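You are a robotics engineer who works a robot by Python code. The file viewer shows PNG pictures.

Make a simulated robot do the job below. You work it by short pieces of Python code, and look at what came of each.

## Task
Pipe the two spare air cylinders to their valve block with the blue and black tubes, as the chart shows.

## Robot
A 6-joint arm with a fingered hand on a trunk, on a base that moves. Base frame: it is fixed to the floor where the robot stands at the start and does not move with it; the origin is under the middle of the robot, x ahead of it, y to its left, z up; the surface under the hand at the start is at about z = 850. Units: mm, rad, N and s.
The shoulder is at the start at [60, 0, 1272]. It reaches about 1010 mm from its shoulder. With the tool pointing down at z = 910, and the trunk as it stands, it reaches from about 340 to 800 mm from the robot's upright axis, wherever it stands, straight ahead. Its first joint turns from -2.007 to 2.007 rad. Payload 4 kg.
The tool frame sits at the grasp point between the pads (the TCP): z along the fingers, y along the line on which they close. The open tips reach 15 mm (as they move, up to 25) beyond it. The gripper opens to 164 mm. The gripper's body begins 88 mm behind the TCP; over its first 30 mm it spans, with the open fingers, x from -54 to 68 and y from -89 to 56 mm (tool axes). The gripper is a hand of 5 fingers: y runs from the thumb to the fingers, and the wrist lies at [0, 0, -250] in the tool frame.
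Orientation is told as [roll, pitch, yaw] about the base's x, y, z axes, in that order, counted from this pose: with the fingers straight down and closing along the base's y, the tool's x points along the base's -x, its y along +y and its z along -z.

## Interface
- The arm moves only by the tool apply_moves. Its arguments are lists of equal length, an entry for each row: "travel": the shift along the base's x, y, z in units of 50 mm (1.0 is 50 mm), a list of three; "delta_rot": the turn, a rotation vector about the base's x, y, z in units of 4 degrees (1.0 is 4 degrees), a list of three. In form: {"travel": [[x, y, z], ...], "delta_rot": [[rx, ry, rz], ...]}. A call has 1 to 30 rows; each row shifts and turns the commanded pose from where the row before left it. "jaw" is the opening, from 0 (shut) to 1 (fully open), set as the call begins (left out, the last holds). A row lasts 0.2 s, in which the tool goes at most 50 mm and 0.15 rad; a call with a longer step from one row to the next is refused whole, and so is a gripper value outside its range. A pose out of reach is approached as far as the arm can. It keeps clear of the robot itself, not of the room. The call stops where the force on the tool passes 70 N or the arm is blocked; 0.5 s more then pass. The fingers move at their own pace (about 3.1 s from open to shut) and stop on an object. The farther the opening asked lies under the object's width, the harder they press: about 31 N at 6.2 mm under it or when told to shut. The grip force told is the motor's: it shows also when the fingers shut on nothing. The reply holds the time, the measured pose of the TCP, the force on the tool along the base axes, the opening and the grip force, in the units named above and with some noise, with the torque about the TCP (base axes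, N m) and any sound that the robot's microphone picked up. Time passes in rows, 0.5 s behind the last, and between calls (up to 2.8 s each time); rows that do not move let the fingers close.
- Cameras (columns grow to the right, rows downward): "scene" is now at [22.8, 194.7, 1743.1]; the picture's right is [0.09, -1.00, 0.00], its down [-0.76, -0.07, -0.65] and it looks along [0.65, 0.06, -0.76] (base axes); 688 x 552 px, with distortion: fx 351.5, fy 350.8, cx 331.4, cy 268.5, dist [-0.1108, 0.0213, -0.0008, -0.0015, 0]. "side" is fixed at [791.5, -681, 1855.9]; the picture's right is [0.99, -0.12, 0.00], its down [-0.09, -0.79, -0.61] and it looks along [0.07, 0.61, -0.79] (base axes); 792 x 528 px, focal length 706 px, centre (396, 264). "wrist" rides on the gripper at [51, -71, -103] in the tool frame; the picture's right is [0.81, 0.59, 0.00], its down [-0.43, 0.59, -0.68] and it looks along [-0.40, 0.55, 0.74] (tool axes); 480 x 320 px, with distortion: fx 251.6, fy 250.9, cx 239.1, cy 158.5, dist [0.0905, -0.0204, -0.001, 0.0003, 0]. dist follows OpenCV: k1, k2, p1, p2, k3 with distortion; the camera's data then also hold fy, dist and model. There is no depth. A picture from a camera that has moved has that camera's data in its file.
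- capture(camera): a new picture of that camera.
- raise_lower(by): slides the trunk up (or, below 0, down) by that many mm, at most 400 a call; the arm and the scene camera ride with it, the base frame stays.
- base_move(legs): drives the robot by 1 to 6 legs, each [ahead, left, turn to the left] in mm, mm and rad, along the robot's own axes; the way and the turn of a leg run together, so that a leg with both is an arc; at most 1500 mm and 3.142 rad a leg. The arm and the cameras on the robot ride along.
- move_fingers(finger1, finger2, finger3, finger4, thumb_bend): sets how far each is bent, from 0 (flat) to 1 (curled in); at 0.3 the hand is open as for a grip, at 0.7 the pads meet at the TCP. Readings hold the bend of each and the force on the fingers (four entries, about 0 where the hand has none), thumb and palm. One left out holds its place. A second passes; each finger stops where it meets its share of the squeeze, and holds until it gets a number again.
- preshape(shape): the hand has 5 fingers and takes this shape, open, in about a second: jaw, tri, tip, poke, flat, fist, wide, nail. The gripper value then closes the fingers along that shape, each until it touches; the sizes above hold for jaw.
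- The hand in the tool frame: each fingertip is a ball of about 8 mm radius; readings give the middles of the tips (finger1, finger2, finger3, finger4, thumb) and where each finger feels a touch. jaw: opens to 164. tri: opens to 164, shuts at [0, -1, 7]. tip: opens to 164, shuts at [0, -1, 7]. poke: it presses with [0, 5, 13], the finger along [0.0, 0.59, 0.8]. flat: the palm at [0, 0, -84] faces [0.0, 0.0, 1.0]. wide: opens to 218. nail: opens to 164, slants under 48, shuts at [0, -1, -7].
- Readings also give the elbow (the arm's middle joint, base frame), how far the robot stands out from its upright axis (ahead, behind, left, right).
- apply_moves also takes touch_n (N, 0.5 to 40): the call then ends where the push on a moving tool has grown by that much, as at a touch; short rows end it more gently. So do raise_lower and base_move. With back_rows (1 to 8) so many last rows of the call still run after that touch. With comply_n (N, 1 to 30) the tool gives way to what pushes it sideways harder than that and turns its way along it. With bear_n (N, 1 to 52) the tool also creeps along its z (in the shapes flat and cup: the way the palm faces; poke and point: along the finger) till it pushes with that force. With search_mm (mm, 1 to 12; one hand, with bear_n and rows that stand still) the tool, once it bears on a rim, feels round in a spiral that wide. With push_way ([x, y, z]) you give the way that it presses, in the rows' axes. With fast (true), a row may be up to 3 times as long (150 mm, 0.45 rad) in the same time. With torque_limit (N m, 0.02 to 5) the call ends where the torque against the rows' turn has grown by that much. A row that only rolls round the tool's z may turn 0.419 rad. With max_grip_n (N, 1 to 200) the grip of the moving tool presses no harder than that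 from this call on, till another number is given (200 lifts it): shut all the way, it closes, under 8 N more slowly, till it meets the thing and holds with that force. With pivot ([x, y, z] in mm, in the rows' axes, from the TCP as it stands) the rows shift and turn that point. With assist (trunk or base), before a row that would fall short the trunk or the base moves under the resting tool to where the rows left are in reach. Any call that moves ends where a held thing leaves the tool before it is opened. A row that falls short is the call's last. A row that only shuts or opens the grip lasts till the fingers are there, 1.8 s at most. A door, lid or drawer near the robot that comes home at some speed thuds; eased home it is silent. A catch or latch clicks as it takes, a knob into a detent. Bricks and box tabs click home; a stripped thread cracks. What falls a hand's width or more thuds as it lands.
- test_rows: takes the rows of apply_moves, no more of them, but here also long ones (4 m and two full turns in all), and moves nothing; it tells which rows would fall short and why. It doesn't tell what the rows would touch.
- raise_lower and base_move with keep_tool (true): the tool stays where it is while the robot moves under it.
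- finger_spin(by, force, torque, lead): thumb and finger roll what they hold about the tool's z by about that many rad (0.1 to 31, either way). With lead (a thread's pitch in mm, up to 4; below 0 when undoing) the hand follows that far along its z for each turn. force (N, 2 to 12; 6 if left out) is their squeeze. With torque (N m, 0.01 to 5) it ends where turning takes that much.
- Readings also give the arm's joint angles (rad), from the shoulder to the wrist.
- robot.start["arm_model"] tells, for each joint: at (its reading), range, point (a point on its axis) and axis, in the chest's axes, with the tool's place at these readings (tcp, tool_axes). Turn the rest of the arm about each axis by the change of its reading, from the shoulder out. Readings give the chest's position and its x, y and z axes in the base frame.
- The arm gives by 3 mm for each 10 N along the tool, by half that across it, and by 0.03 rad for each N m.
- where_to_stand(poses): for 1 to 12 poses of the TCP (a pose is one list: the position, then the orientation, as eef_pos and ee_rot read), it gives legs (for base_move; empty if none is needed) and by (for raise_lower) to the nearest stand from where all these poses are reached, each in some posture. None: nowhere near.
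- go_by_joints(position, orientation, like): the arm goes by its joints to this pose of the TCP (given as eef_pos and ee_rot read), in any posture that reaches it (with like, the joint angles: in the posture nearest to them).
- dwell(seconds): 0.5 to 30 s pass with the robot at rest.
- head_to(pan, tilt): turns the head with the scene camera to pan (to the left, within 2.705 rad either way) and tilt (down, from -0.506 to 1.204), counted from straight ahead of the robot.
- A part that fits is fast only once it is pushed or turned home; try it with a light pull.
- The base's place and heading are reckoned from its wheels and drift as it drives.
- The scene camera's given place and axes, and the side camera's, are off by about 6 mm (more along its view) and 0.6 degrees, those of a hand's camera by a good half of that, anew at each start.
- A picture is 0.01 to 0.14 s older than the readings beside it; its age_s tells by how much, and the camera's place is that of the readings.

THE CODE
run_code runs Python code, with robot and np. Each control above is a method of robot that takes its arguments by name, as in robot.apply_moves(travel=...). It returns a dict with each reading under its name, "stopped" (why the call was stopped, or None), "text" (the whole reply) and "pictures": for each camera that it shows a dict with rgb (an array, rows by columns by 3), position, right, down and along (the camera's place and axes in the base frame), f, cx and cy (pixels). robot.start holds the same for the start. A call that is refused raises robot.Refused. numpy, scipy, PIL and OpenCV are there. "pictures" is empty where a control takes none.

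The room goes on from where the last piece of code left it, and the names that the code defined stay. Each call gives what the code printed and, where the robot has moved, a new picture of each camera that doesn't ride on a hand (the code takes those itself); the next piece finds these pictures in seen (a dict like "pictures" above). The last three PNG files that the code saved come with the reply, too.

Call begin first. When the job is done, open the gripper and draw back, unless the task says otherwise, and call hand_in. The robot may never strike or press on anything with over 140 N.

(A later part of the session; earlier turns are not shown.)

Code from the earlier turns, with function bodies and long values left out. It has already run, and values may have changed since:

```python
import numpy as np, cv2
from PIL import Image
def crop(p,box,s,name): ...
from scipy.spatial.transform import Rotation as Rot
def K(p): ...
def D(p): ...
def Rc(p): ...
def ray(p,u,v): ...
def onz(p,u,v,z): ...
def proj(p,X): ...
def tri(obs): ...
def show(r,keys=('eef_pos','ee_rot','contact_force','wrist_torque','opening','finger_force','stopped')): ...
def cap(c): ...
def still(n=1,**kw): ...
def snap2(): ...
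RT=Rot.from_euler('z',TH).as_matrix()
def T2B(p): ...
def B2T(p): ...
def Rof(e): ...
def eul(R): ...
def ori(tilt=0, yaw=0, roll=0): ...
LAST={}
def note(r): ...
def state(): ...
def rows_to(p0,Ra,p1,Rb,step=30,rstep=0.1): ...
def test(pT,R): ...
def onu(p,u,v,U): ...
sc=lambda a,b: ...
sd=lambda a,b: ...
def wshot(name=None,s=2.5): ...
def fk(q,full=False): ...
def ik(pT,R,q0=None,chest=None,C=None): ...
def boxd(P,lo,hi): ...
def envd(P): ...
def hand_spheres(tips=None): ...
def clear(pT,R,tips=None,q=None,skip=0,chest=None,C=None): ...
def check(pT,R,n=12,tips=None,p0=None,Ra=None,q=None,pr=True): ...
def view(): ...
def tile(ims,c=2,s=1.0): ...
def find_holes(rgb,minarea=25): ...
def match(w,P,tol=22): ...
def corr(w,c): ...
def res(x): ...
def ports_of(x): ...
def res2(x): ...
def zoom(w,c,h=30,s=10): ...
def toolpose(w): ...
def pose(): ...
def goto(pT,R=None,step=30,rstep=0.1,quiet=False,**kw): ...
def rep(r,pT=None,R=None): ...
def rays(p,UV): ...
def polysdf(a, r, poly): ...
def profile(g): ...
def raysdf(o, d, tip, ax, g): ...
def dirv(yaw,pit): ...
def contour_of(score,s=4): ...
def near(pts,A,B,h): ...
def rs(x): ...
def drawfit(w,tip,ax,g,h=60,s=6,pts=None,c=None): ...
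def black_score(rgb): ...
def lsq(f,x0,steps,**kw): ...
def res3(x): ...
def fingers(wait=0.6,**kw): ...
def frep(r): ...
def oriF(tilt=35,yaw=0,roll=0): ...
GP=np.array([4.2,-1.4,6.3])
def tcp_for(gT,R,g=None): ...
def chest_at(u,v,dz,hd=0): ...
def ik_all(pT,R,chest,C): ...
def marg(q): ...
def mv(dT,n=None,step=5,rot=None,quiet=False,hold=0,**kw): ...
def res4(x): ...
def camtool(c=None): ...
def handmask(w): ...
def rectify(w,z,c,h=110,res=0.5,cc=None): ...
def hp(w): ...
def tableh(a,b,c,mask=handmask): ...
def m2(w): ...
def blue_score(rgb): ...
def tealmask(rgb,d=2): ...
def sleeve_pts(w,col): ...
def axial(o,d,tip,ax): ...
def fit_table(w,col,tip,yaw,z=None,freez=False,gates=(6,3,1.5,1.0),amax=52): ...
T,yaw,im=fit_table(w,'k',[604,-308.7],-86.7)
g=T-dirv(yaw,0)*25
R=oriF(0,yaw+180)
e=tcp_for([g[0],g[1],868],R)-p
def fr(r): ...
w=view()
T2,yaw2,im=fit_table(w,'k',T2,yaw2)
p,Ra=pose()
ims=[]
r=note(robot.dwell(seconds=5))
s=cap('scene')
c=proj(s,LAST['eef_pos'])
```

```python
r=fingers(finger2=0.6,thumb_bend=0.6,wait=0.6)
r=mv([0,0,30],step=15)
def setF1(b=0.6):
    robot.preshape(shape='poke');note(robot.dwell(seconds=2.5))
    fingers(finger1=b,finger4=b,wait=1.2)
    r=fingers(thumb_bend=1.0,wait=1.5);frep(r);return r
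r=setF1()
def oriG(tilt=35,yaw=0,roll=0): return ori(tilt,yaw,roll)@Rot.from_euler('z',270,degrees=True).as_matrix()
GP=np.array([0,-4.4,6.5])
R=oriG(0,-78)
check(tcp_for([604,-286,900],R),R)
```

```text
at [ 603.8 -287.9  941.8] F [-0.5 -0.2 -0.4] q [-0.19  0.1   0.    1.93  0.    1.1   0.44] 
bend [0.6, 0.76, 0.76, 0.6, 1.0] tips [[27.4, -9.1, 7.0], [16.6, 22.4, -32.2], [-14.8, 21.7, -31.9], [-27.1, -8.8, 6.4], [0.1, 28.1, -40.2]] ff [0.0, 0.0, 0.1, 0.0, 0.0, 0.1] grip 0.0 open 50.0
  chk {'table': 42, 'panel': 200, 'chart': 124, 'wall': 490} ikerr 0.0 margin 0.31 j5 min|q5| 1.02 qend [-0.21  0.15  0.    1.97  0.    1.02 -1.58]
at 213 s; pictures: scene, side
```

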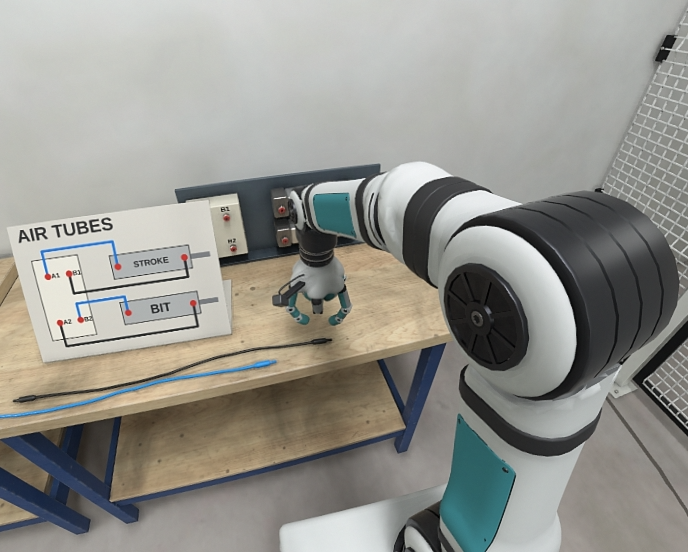

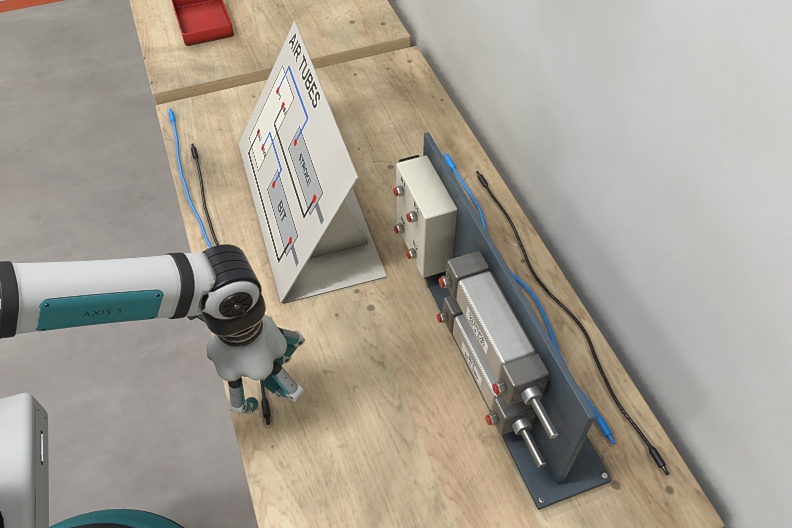

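```python
r=goto(tcp_for([606,-286,895],R),R,step=20)
w=view();T,yaw,im=fit_table(w,'k',[608,-311],-78)
tile([w],1,2).save('a.png');Image.fromarray(im).save('b.png')
```

```text
at [ 603.3 -283.1  901.6] F [-0.1 -0.2  0. ] err [-1.8 -1.4  0.1] rot 0.31deg q [-0.21  0.16  0.    1.97 -0.    1.01 -1.58] 
sleeve tip [ 602.1 -309.2  857.1] yaw -93.0 n 200 rms 0.22
at 218 s; pictures: scene, side, a.png, b.png
```

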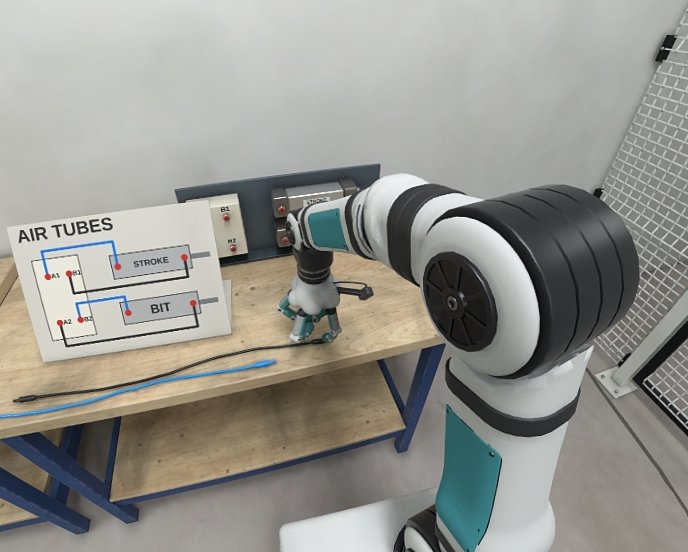

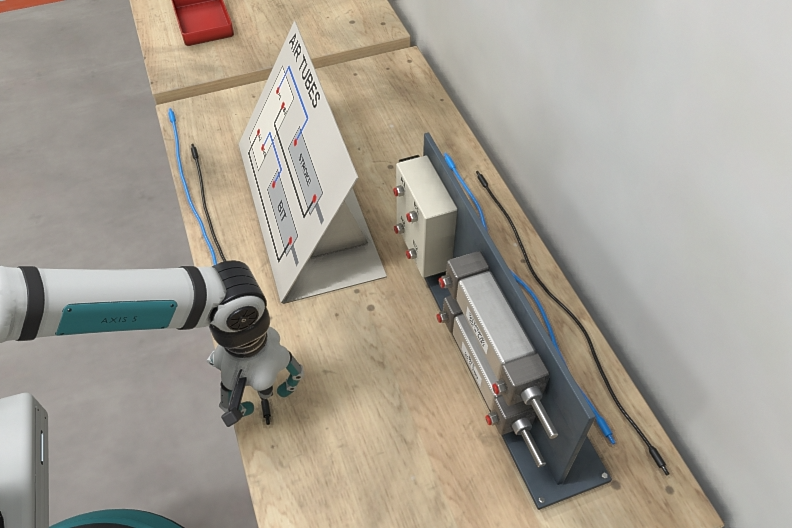

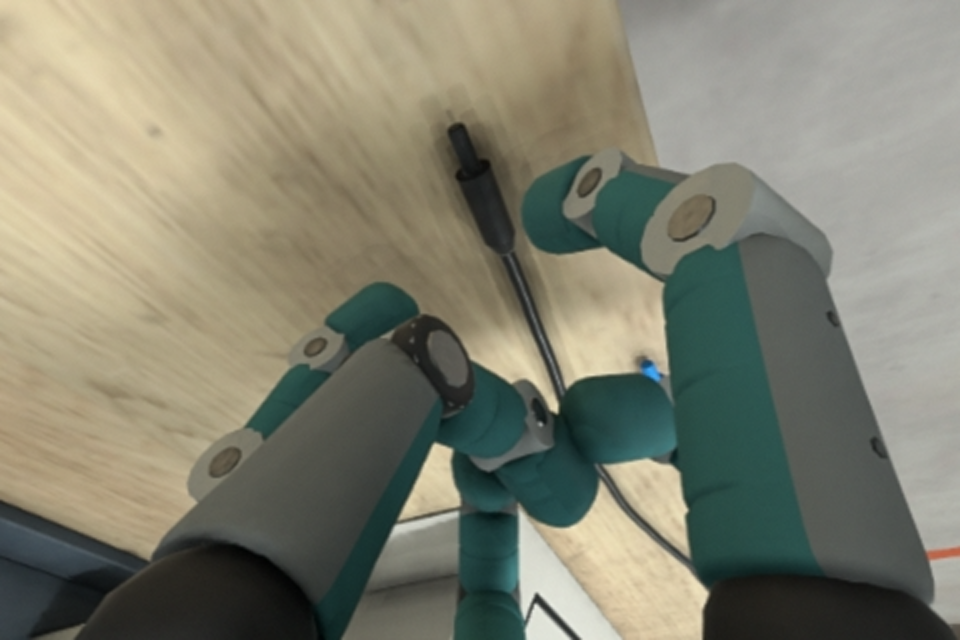

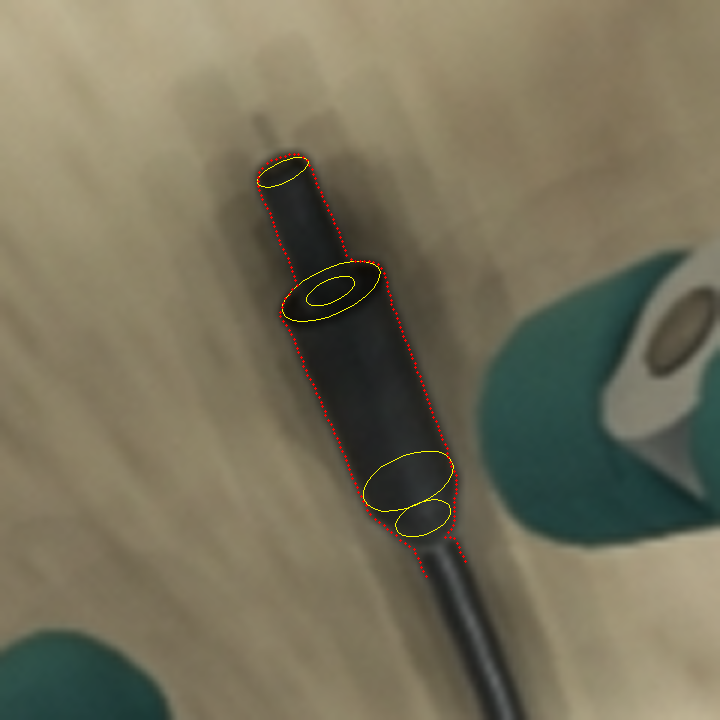

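```python
def fr(r):
    t=np.array(r['fingertips']);print('bend',r['bend'],'f1',t[0],'f4',t[3],'gap %.1f'%np.linalg.norm(t[0]-t[3]),'ff',r['finger forces'],'F',B2T(r['contact_force']).round(1),[l for l in r['text'].split('\n') if l.startswith('touch')])
def descend(col,T,yaw,tilt,back=25,lift=1.0):
    g=T-dirv(yaw,0)*back;R=oriG(tilt,yaw)
    r=goto(tcp_for([g[0],g[1],872],R),R,step=10)
    w=view();T,yaw,im=fit_table(w,col,T,yaw)
    g=T-dirv(yaw,0)*back;p,Ra=pose();e=g-(p+RT.T@Ra@GP)
    r=mv([e[0],e[1],-3],n=2,quiet=True)
    r=mv([0,0,-16],step=1,touch_n=2);fr(r)
    r=mv([0,0,lift],n=1,quiet=True)
    w=view();T,yaw,im=fit_table(w,col,T,yaw)
    p,Ra=pose();g=T-dirv(yaw,0)*back;print('grip point in tool',(Ra.T@T2B(g-p)).round(1),'axis in tool',(Ra.T@T2B(dirv(yaw,0))).round(2))
    return T,yaw,w,im
T,yaw,w,im=descend('k',T,yaw,0)
for a in (.65,.68):
    r=fingers(finger1=a,finger4=a,wait=.8);print(a,end=' ');fr(r)
tile([w,cap('wrist')],1,2).save('a.png')
```

```text
at [ 603.7 -279.2  878. ] F [-0.6  0.1  0.7] err [ 0.   0.6 -0.5] rot 0.39deg q [-0.21  0.19  0.    2.    0.    0.96 -1.32] 
sleeve tip [ 603.  -310.3  857.1] yaw -92.8 n 201 rms 0.23
at [ 604.6 -284.1  867. ] F [-0.7  0.   0.2] q [-0.2   0.21  0.    2.01  0.    0.92 -1.33] STOP stopped in row 11: the force on the tool changed by as much as was asked; the commanded pose now lies on the row's line, as far along as the tool got
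bend [0.6, 0.76, 0.76, 0.6, 1.0] f1 [27.4 -9.1  7. ] f4 [-26.8  -8.9   7.4] gap 54.2 ff [0.0, 0.0, 0.0, 0.6, 0.0, 0.1] F [-0.7  0.   0.2] ['touch: [-, -, -, [-25.5, -8.9, 15.5], -]']
sleeve tip [ 604.  -310.9  857.1] yaw -92.7 n 195 rms 0.29
grip point in tool [-0.1 -2.8 10.9] axis in tool [-0. -1. -0.]
0.65 bend [0.65, 0.76, 0.76, 0.65, 1.0] f1 [17.3 -5.3  7.2] f4 [-16.5  -5.9   6.1] gap 33.8 ff [0.0, 0.0, 0.1, 0.0, 0.1, 0.1] F [0.  0.  0.3] []
0.68 bend [0.69, 0.76, 0.76, 0.68, 1.0] f1 [10.7 -3.5  6. ] f4 [-12.1  -2.5   7.1] gap 22.8 ff [2.5, 0.1, 0.1, 2.5, 0.0, 0.0] F [ 0.1 -0.9 -0.4] ['touch: [[6.6, -2.7, 8.3], -, -, [-4.8, -4.3, 9.1], -]']
at 228 s; pictures: scene, side, a.png
```

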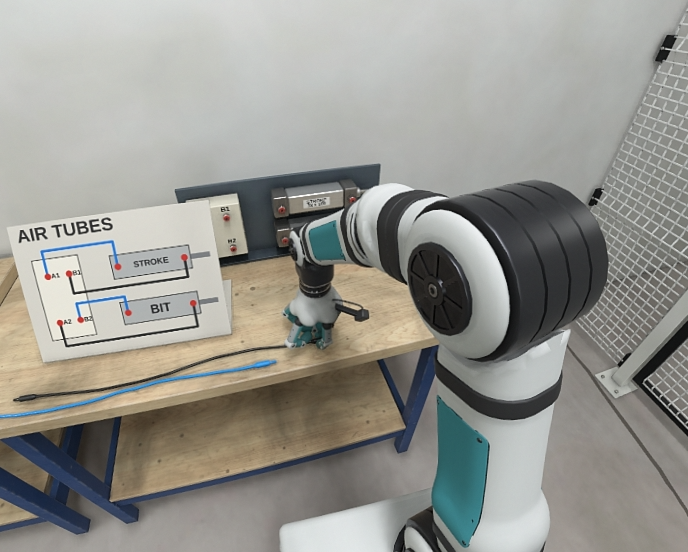

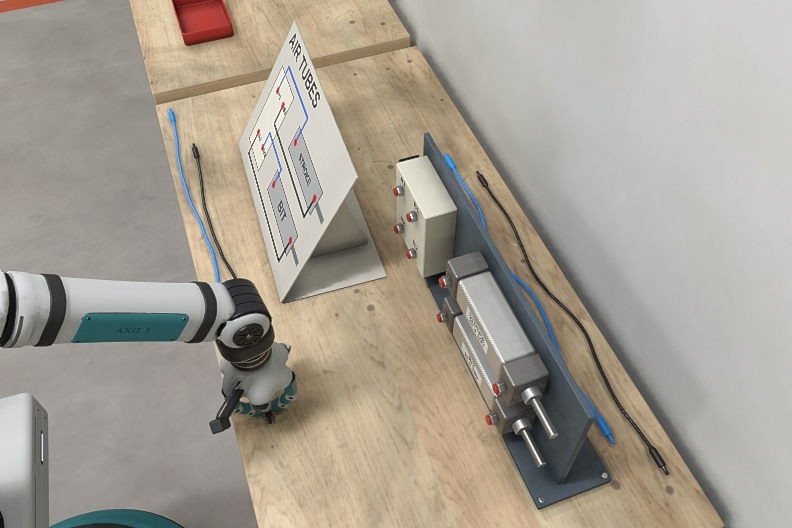

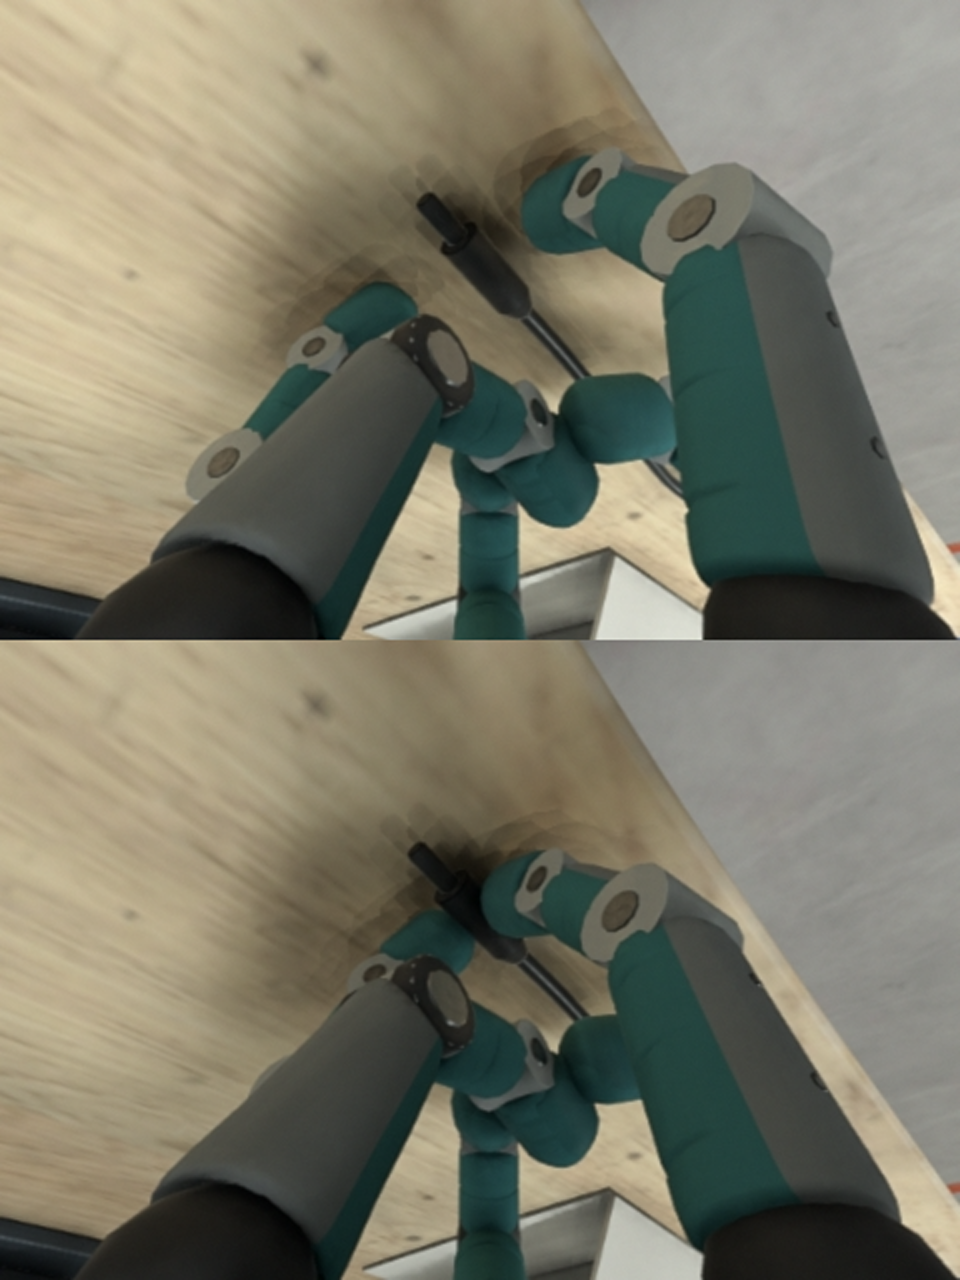

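```python
for a in (.70,.72):
    r=fingers(finger1=a,finger4=a,wait=.8);print(a,end=' ');fr(r)
ims=[cap('wrist')]
r=mv([0,0,12],step=3);fr(r);ims.append(cap('wrist'))
if not r['stopped']:
    r=mv([0,0,40],step=8);fr(r);ims.append(cap('wrist'))
    r=note(robot.dwell(seconds=5));fr(r);ims.append(cap('wrist'))
tile([zoom(i,(240,130),70,4) for i in ims],2).save('a.png')
```

```text
0.7 bend [0.66, 0.76, 0.76, 0.68, 1.0] f1 [12.1 -2.6  9.5] f4 [-9.2 -3.3  9. ] gap 21.3 ff [9.0, 0.0, 0.0, 7.9, 0.0, 0.1] F [-0.8 -1.5  6.1] ['touch: [[6.6, -2.3, 11.3], -, -, [-3.9, -2.7, 11.4], -]']
0.72 bend [0.67, 0.76, 0.76, 0.68, 1.0] f1 [12.1 -2.8  7.4] f4 [-11.4  -3.3   8.8] gap 23.5 ff [3.3, 0.0, 0.0, 2.5, 0.0, 0.0] F [ 0.5 -0.3  3.1] ['touch: [[6.0, -3.3, 8.8], -, -, [-4.6, -2.5, 10.1], -]']
at [ 604.9 -282.2  877.8] F [-0.5  0.5  0.3] q [-0.2   0.19  0.    2.    0.    0.95 -1.33] 
bend [0.68, 0.76, 0.76, 0.68, 1.0] f1 [10.9 -2.7  7.5] f4 [-12.6  -3.6   6.2] gap 23.6 ff [2.0, 0.0, 0.0, 1.9, 0.0, 0.1] F [-0.5  0.5  0.3] ['touch: [[4.4, -2.3, 8.4], -, -, [-5.6, -3.3, 9.9], -]']
at [ 603.2 -283.5  919.4] F [ 0.3  0.  -0.8] q [-0.2   0.14  0.    1.95  0.    1.05 -1.33] 
bend [0.68, 0.76, 0.76, 0.68, 1.0] f1 [10.9 -2.7  7.5] f4 [-12.6  -3.6   6.2] gap 23.6 ff [1.9, 0.1, 0.0, 1.8, 0.0, 0.0] F [ 0.3  0.  -0.8] ['touch: [[5.1, -3.3, 8.6], -, -, [-6.2, -4.3, 7.5], -]']
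bend [0.68, 0.76, 0.76, 0.68, 1.0] f1 [10.9 -2.7  7.5] f4 [-12.6  -3.6   6.2] gap 23.6 ff [2.0, 0.0, 0.0, 1.9, 0.1, 0.1] F [0.1 0.1 0.3] ['touch: [[5.0, -3.2, 9.7], -, -, [-6.0, -3.6, 7.6], -]']
at 240 s; pictures: scene, side, a.png
```

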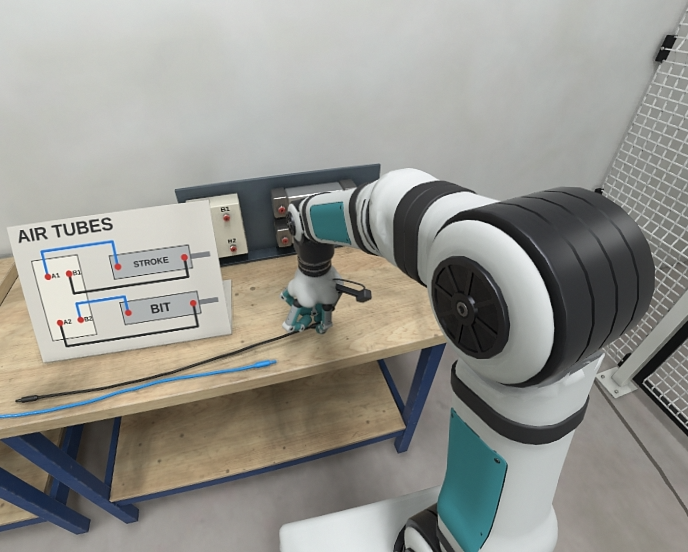

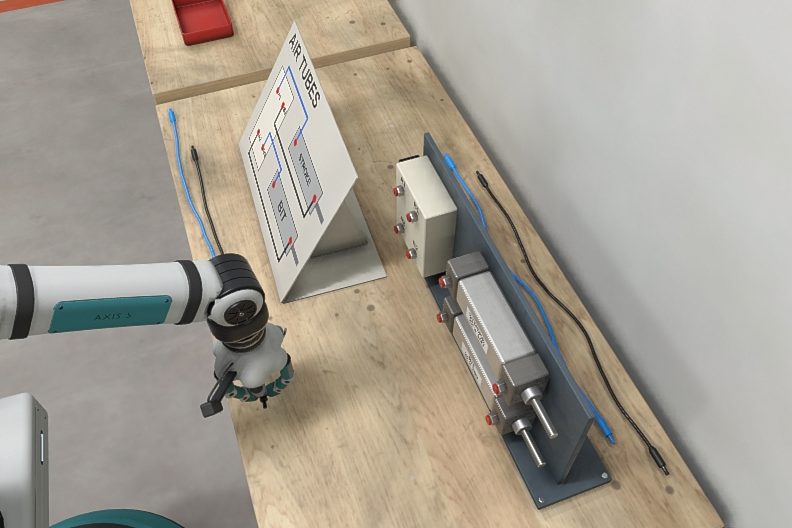

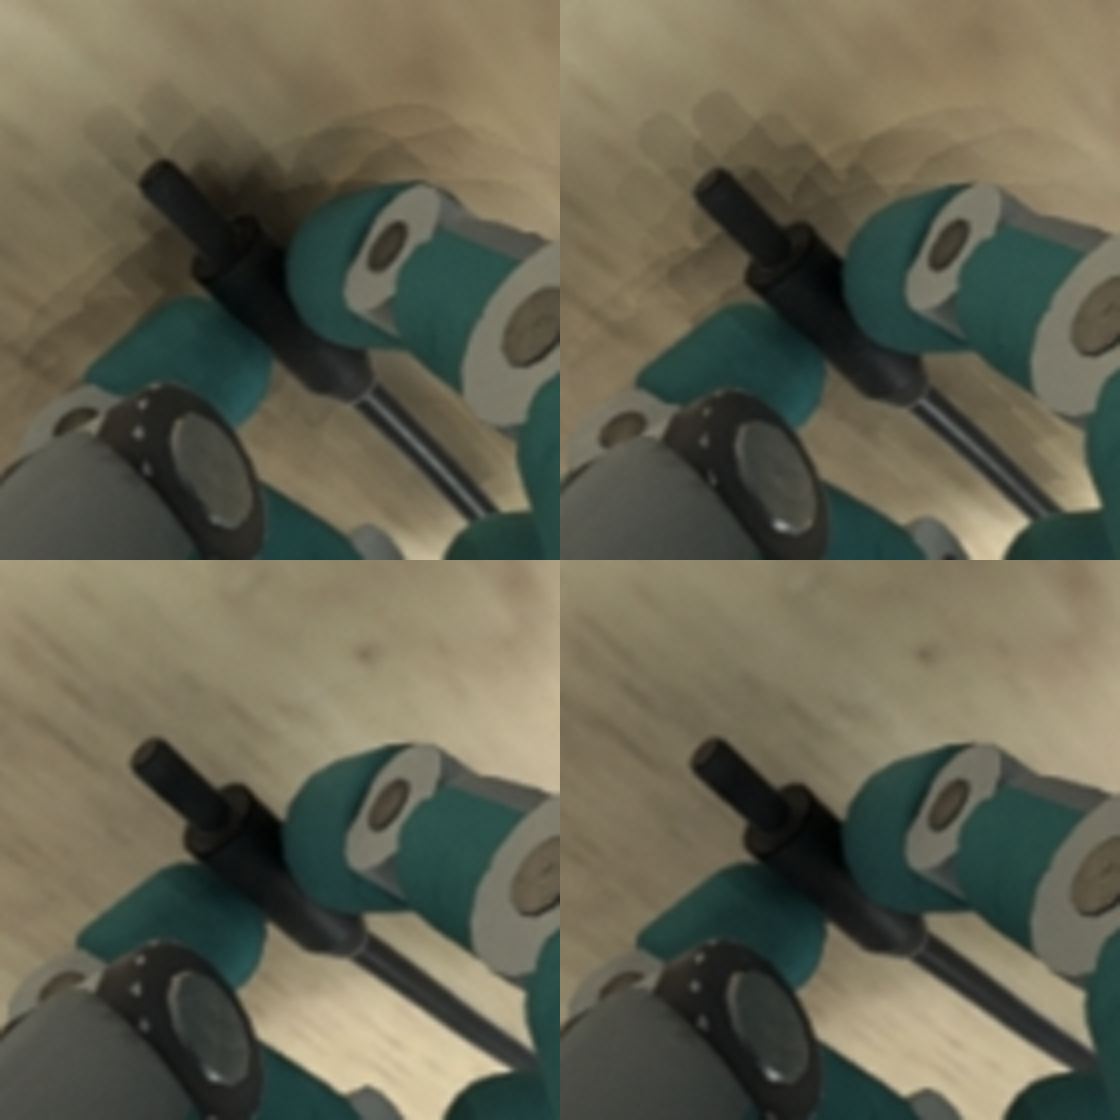

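```python
r=mv([0,0,-38],step=8);fr(r);ims=[cap('wrist')]
for a in (.69,.70,.72):
    r=fingers(finger1=a,finger4=a,wait=0);print(a,end=' ');fr(r)
    r=note(robot.dwell(seconds=1.5));fr(r);ims.append(cap('wrist'))
tile([zoom(i,(240,130),70,4) for i in ims],2).save('a.png')
```

```text
at [ 603.3 -282.9  881.6] F [ 0.1 -0.4  0. ] q [-0.2   0.18  0.    2.    0.    0.95 -1.33] 
bend [0.68, 0.76, 0.76, 0.68, 1.0] f1 [10.9 -2.7  7.5] f4 [-12.6  -3.6   6.2] gap 23.6 ff [1.9, 0.0, 0.0, 1.9, 0.0, 0.1] F [ 0.1 -0.4  0. ] ['touch: [[5.2, -2.5, 9.1], -, -, [-6.3, -4.2, 7.4], -]']
0.69 bend [0.7, 0.76, 0.76, 0.7, 1.0] f1 [ 8.7 -2.5  6.5] f4 [-8.9 -2.4  5.4] gap 17.6 ff [0.0, 0.1, 0.0, 0.0, 0.0, 0.1] F [ 0.4  0.1 -0.3] []
bend [0.69, 0.76, 0.76, 0.69, 1.0] f1 [ 8.8 -2.9  6.3] f4 [-9.  -3.2  5.6] gap 17.8 ff [0.0, 0.0, 0.0, 0.1, 0.0, 0.1] F [-1.1  0.5 -0.2] []
0.7 bend [0.7, 0.76, 0.76, 0.7, 1.0] f1 [ 7.9 -3.2  6.7] f4 [-8.1 -1.6  5.3] gap 16.1 ff [0.1, 0.0, 0.0, 0.0, 0.0, 0.0] F [-0.4 -0.  -0.2] []
bend [0.7, 0.76, 0.76, 0.7, 1.0] f1 [ 7.9 -3.2  6.7] f4 [-8.1 -1.6  5.3] gap 16.1 ff [0.0, 0.0, 0.0, 0.0, 0.0, 0.0] F [-0.1 -1.   0.4] []
0.72 bend [0.71, 0.76, 0.76, 0.71, 1.0] f1 [ 7.4 -2.4  5.4] f4 [-7.5 -1.6  6.3] gap 14.9 ff [0.0, 0.0, 0.0, 0.0, 0.1, 0.0] F [-0.9  0.3  0.6] []
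bend [0.71, 0.76, 0.76, 0.71, 1.0] f1 [ 7.4 -2.4  5.4] f4 [-7.5 -1.6  6.3] gap 14.9 ff [0.0, 0.1, 0.0, 0.0, 0.0, 0.0] F [-0.7  0.1  1. ] []
at 249 s; pictures: scene, side, a.png
```

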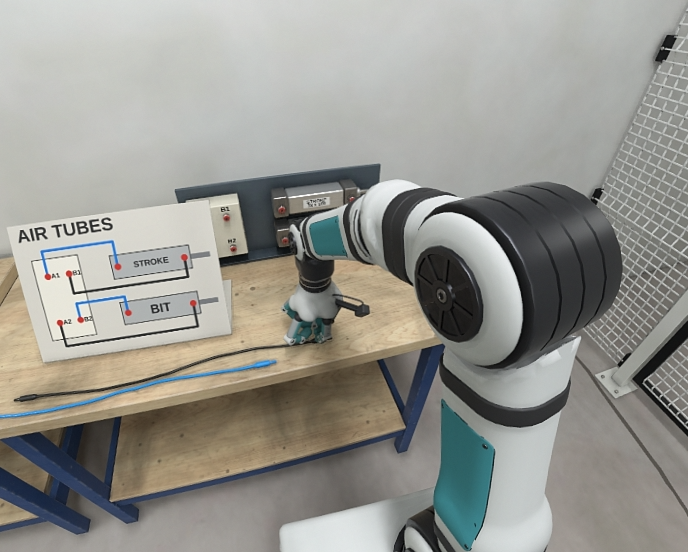

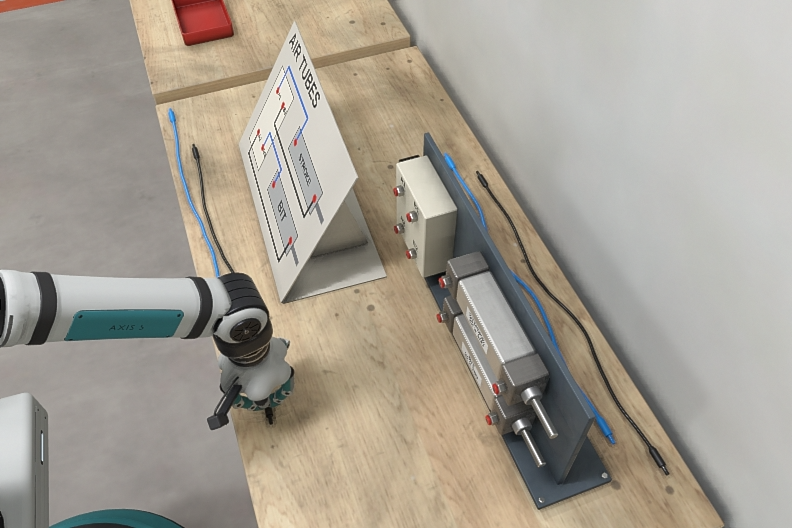

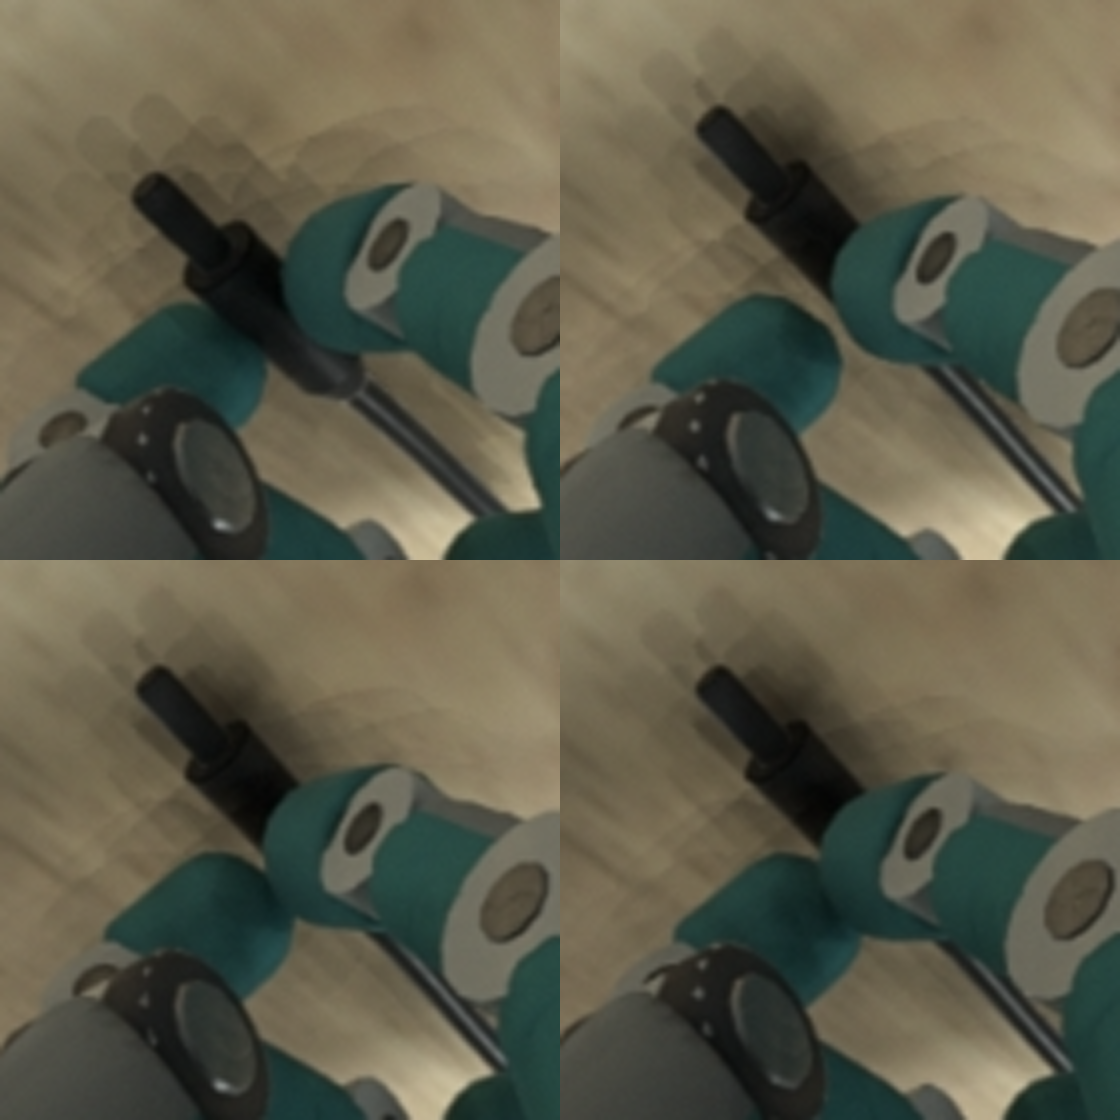

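```python
r=fingers(finger1=.6,finger4=.6,wait=.6)
r=mv([0,0,25],step=10,quiet=True)
w=view();T,yaw,im=fit_table(w,'k',T,yaw)
R=oriG(33,yaw);g=T-dirv(yaw,0)*24
check(tcp_for([g[0],g[1],900],R),R)
r=goto(tcp_for([g[0],g[1],900],R),R,step=20,rstep=.07)
w=view();T,yaw,im=fit_table(w,'k',T,yaw)
tile([w],1,2).save('a.png')
s=cap('scene');c=proj(s,LAST['eef_pos']);Image.fromarray(zoom(s,c-[15,10],60,7)).save('b.png')
```

```text
sleeve tip [ 607.2 -310.4  857.1] yaw -91.0 n 178 rms 0.17
  chk {'table': 41, 'panel': 216, 'chart': 93, 'wall': 506} ikerr 0.0 margin 0.12 j5 min|q5| 1.03 qend [-0.48  0.34  0.    1.84 -0.52  1.3  -0.85]
at [ 606.8 -280.6  902.3] F [-0.3 -0.   0.1] err [-0.9 -1.4 -0.7] rot 0.32deg q [-0.47  0.33  0.    1.85 -0.53  1.29 -0.86] 
sleeve tip [ 606.2 -310.2  857.1] yaw -91.0 n 172 rms 0.20
at 255 s; pictures: scene, side, a.png, b.png
```

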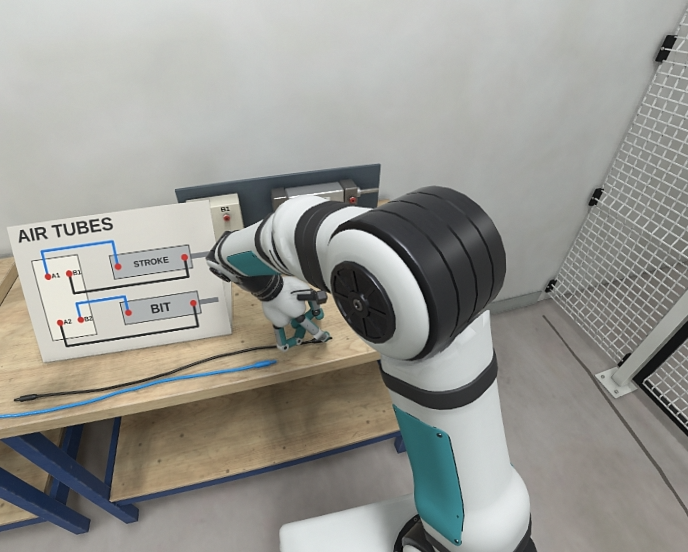

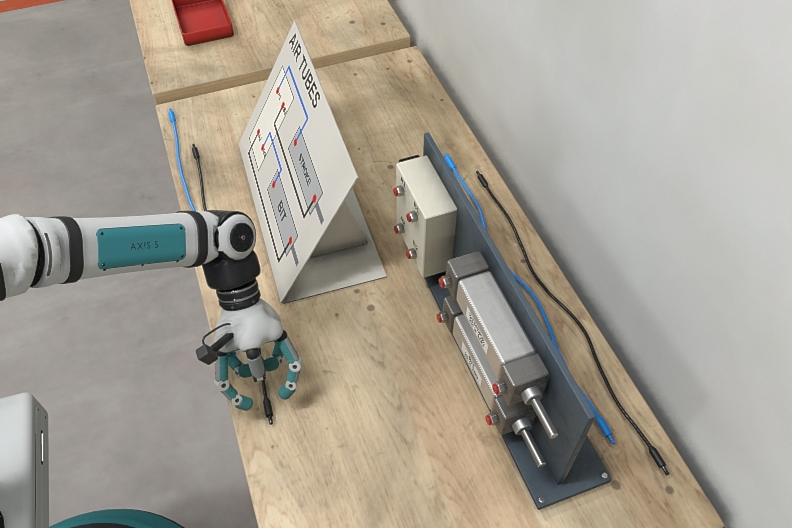

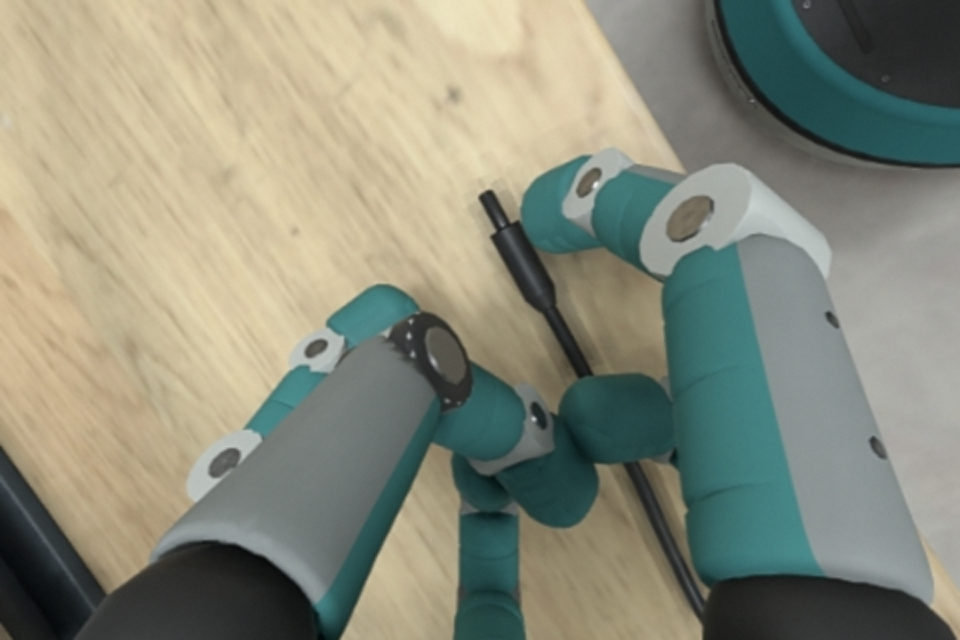

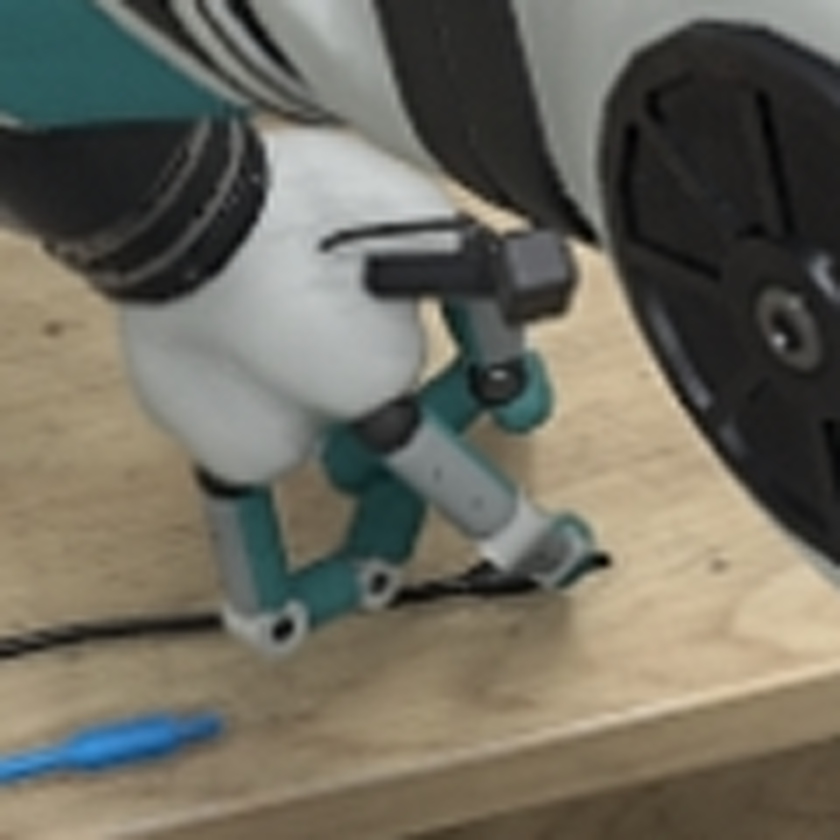

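```python
GP=np.array([0,-3.4,6.7])
r=fingers(finger1=.64,finger4=.64,wait=.6)
T,yaw,w,im=descend('k',T,yaw,33,back=24,lift=1.0)
r=state();fr(r);p,Ra=pose();print([ (p+RT.T@Ra@np.array(t)).round(1) for t in r['fingertips']])
tile([w],1,2).save('a.png')
s=cap('scene');c=proj(s,LAST['eef_pos']);Image.fromarray(zoom(s,c-[15,10],60,7)).save('b.png')
```

```text
at [ 608.2 -279.9  875.6] F [-0.6  0.  -0.2] err [ 1.5 -0.2 -0.2] rot 0.58deg q [-0.48  0.38  0.    1.87 -0.54  1.24 -0.82] 
sleeve tip [ 606.9 -310.8  857.1] yaw -91.1 n 186 rms 0.20
at [ 606.2 -281.   862.7] F [ 0.1 -0.6  0.3] q [-0.48  0.39  0.    1.88 -0.55  1.22 -0.8 ] STOP stopped in row 13: the force on the tool changed by as much as was asked; the commanded pose now lies on the row's line, as far along as the tool got
bend [0.64, 0.76, 0.76, 0.64, 1.0] f1 [20.  -7.3  7.3] f4 [-18.8  -5.7   5.9] gap 38.9 ff [0.1, 0.1, 0.0, 0.0, 0.0, 0.0] F [ 0.1 -0.6  0.3] []
sleeve tip [ 606.7 -311.8  857.1] yaw -90.8 n 240 rms 0.18
grip point in tool [-1.8 -1.2  9.2] axis in tool [-0.01 -0.84  0.55]
bend [0.64, 0.76, 0.76, 0.64, 1.0] f1 [19.2 -5.5  7. ] f4 [-18.8  -5.7   5.9] gap 38.0 ff [0.0, 0.0, 0.0, 0.0, 0.0, 0.0] F [-0.4 -0.1  0.1] []
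[array([ 586. , -289.7,  861.2]), array([ 589.5, -244.9,  878.7]), array([ 620.9, -246.4,  878.9]), array([ 624. , -290.1,  862.4]), array([ 606.2, -236.1,  882.3])]
at 263 s; pictures: scene, side, a.png, b.png
```

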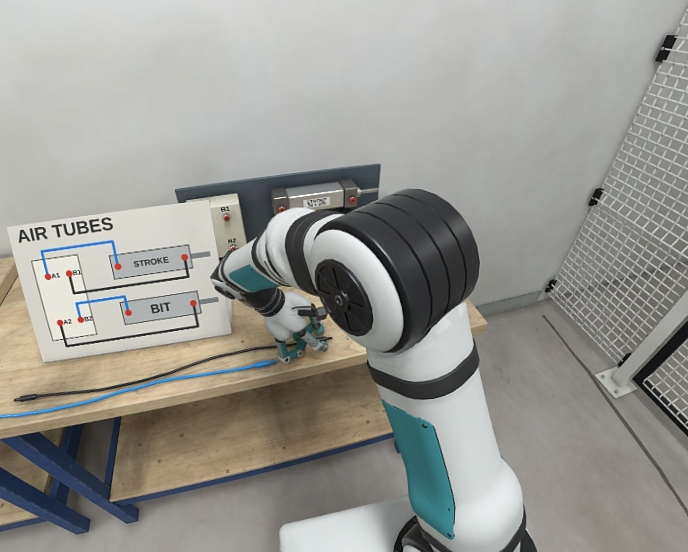

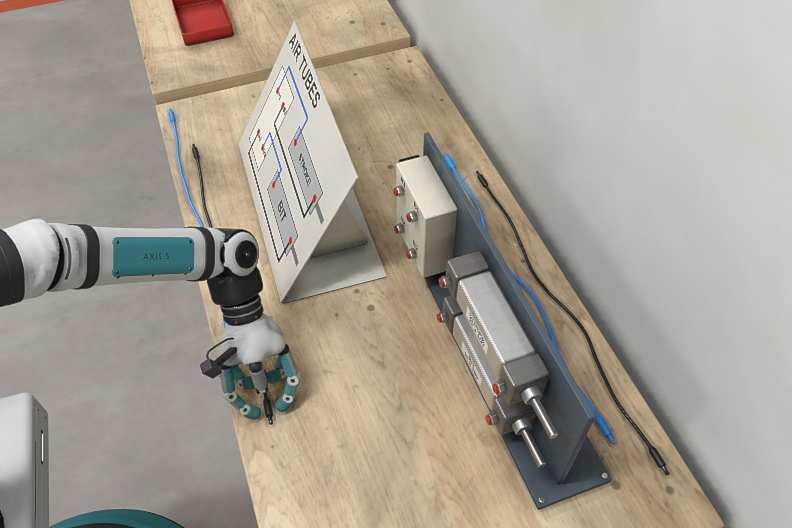

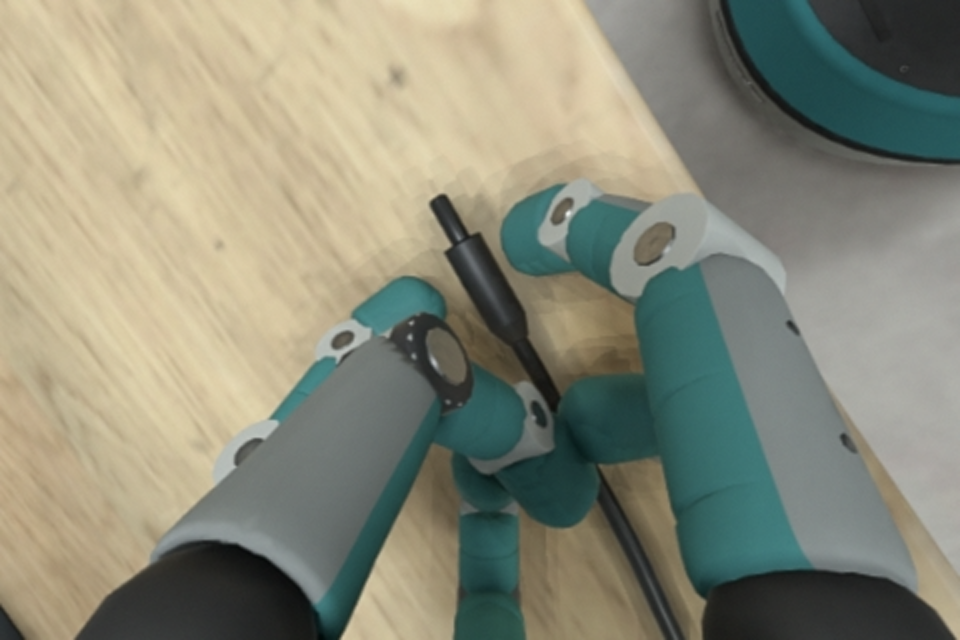

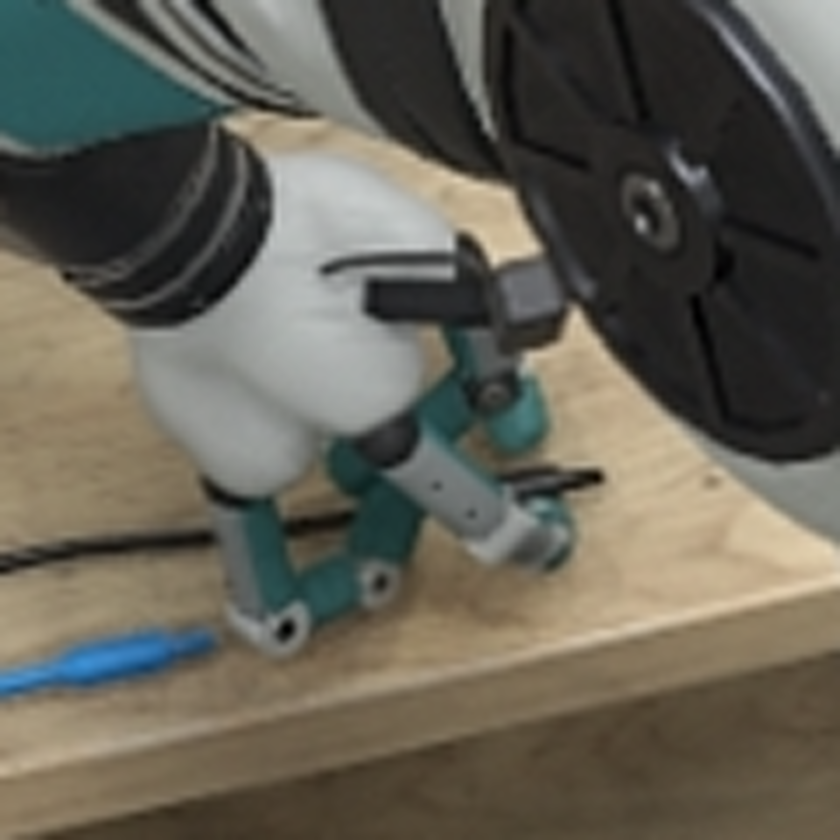

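```python
r=fingers(finger1=.70,finger4=.70,wait=0);fr(r);r=note(robot.dwell(seconds=1));fr(r)
ims=[cap('wrist')]
r=mv([0,0,12],step=3);fr(r);ims.append(cap('wrist'))
if not r['stopped']:
    r=mv([0,0,55],step=8);fr(r);ims.append(cap('wrist'))
    r=note(robot.dwell(seconds=5));fr(r);ims.append(cap('wrist'))
tile([zoom(i,(240,130),70,4) for i in ims],2).save('a.png')
s=cap('scene');c=proj(s,LAST['eef_pos']);Image.fromarray(zoom(s,c-[15,0],60,7)).save('b.png')
```

```text
bend [0.67, 0.76, 0.76, 0.67, 1.0] f1 [10.2 -3.5  9.6] f4 [-9.6 -3.6  9.3] gap 19.8 ff [9.8, 0.0, 0.0, 8.3, 0.1, 0.1] F [-1.1 -1.9  7.4] ['touch: [[6.7, -2.1, 11.7], -, -, [-5.4, -1.2, 11.2], -]']
bend [0.67, 0.76, 0.76, 0.68, 1.0] f1 [12.  -2.7  9.6] f4 [-8.3 -2.8  7.9] gap 20.4 ff [10.4, 0.0, 0.0, 7.3, 0.0, 0.0] F [-0.3 -1.4  5.8] ['touch: [[8.4, -1.0, 11.8], -, -, [-4.0, -0.7, 10.4], -]']
at [ 604.7 -281.2  872.4] F [ 0.1  0.2 -0.4] q [-0.48  0.37  0.    1.88 -0.54  1.24 -0.81] STOP stopped in row 4: the held thing left the tool; the commanded pose is now the measured one
bend [0.7, 0.76, 0.76, 0.7, 1.0] f1 [ 7.5 -3.4  6.8] f4 [-7.9 -2.8  6.1] gap 15.4 ff [0.0, 0.0, 0.0, 0.0, 0.1, 0.0] F [ 0.1  0.2 -0.4] []
at 267 s; pictures: scene, side, a.png, b.png
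```

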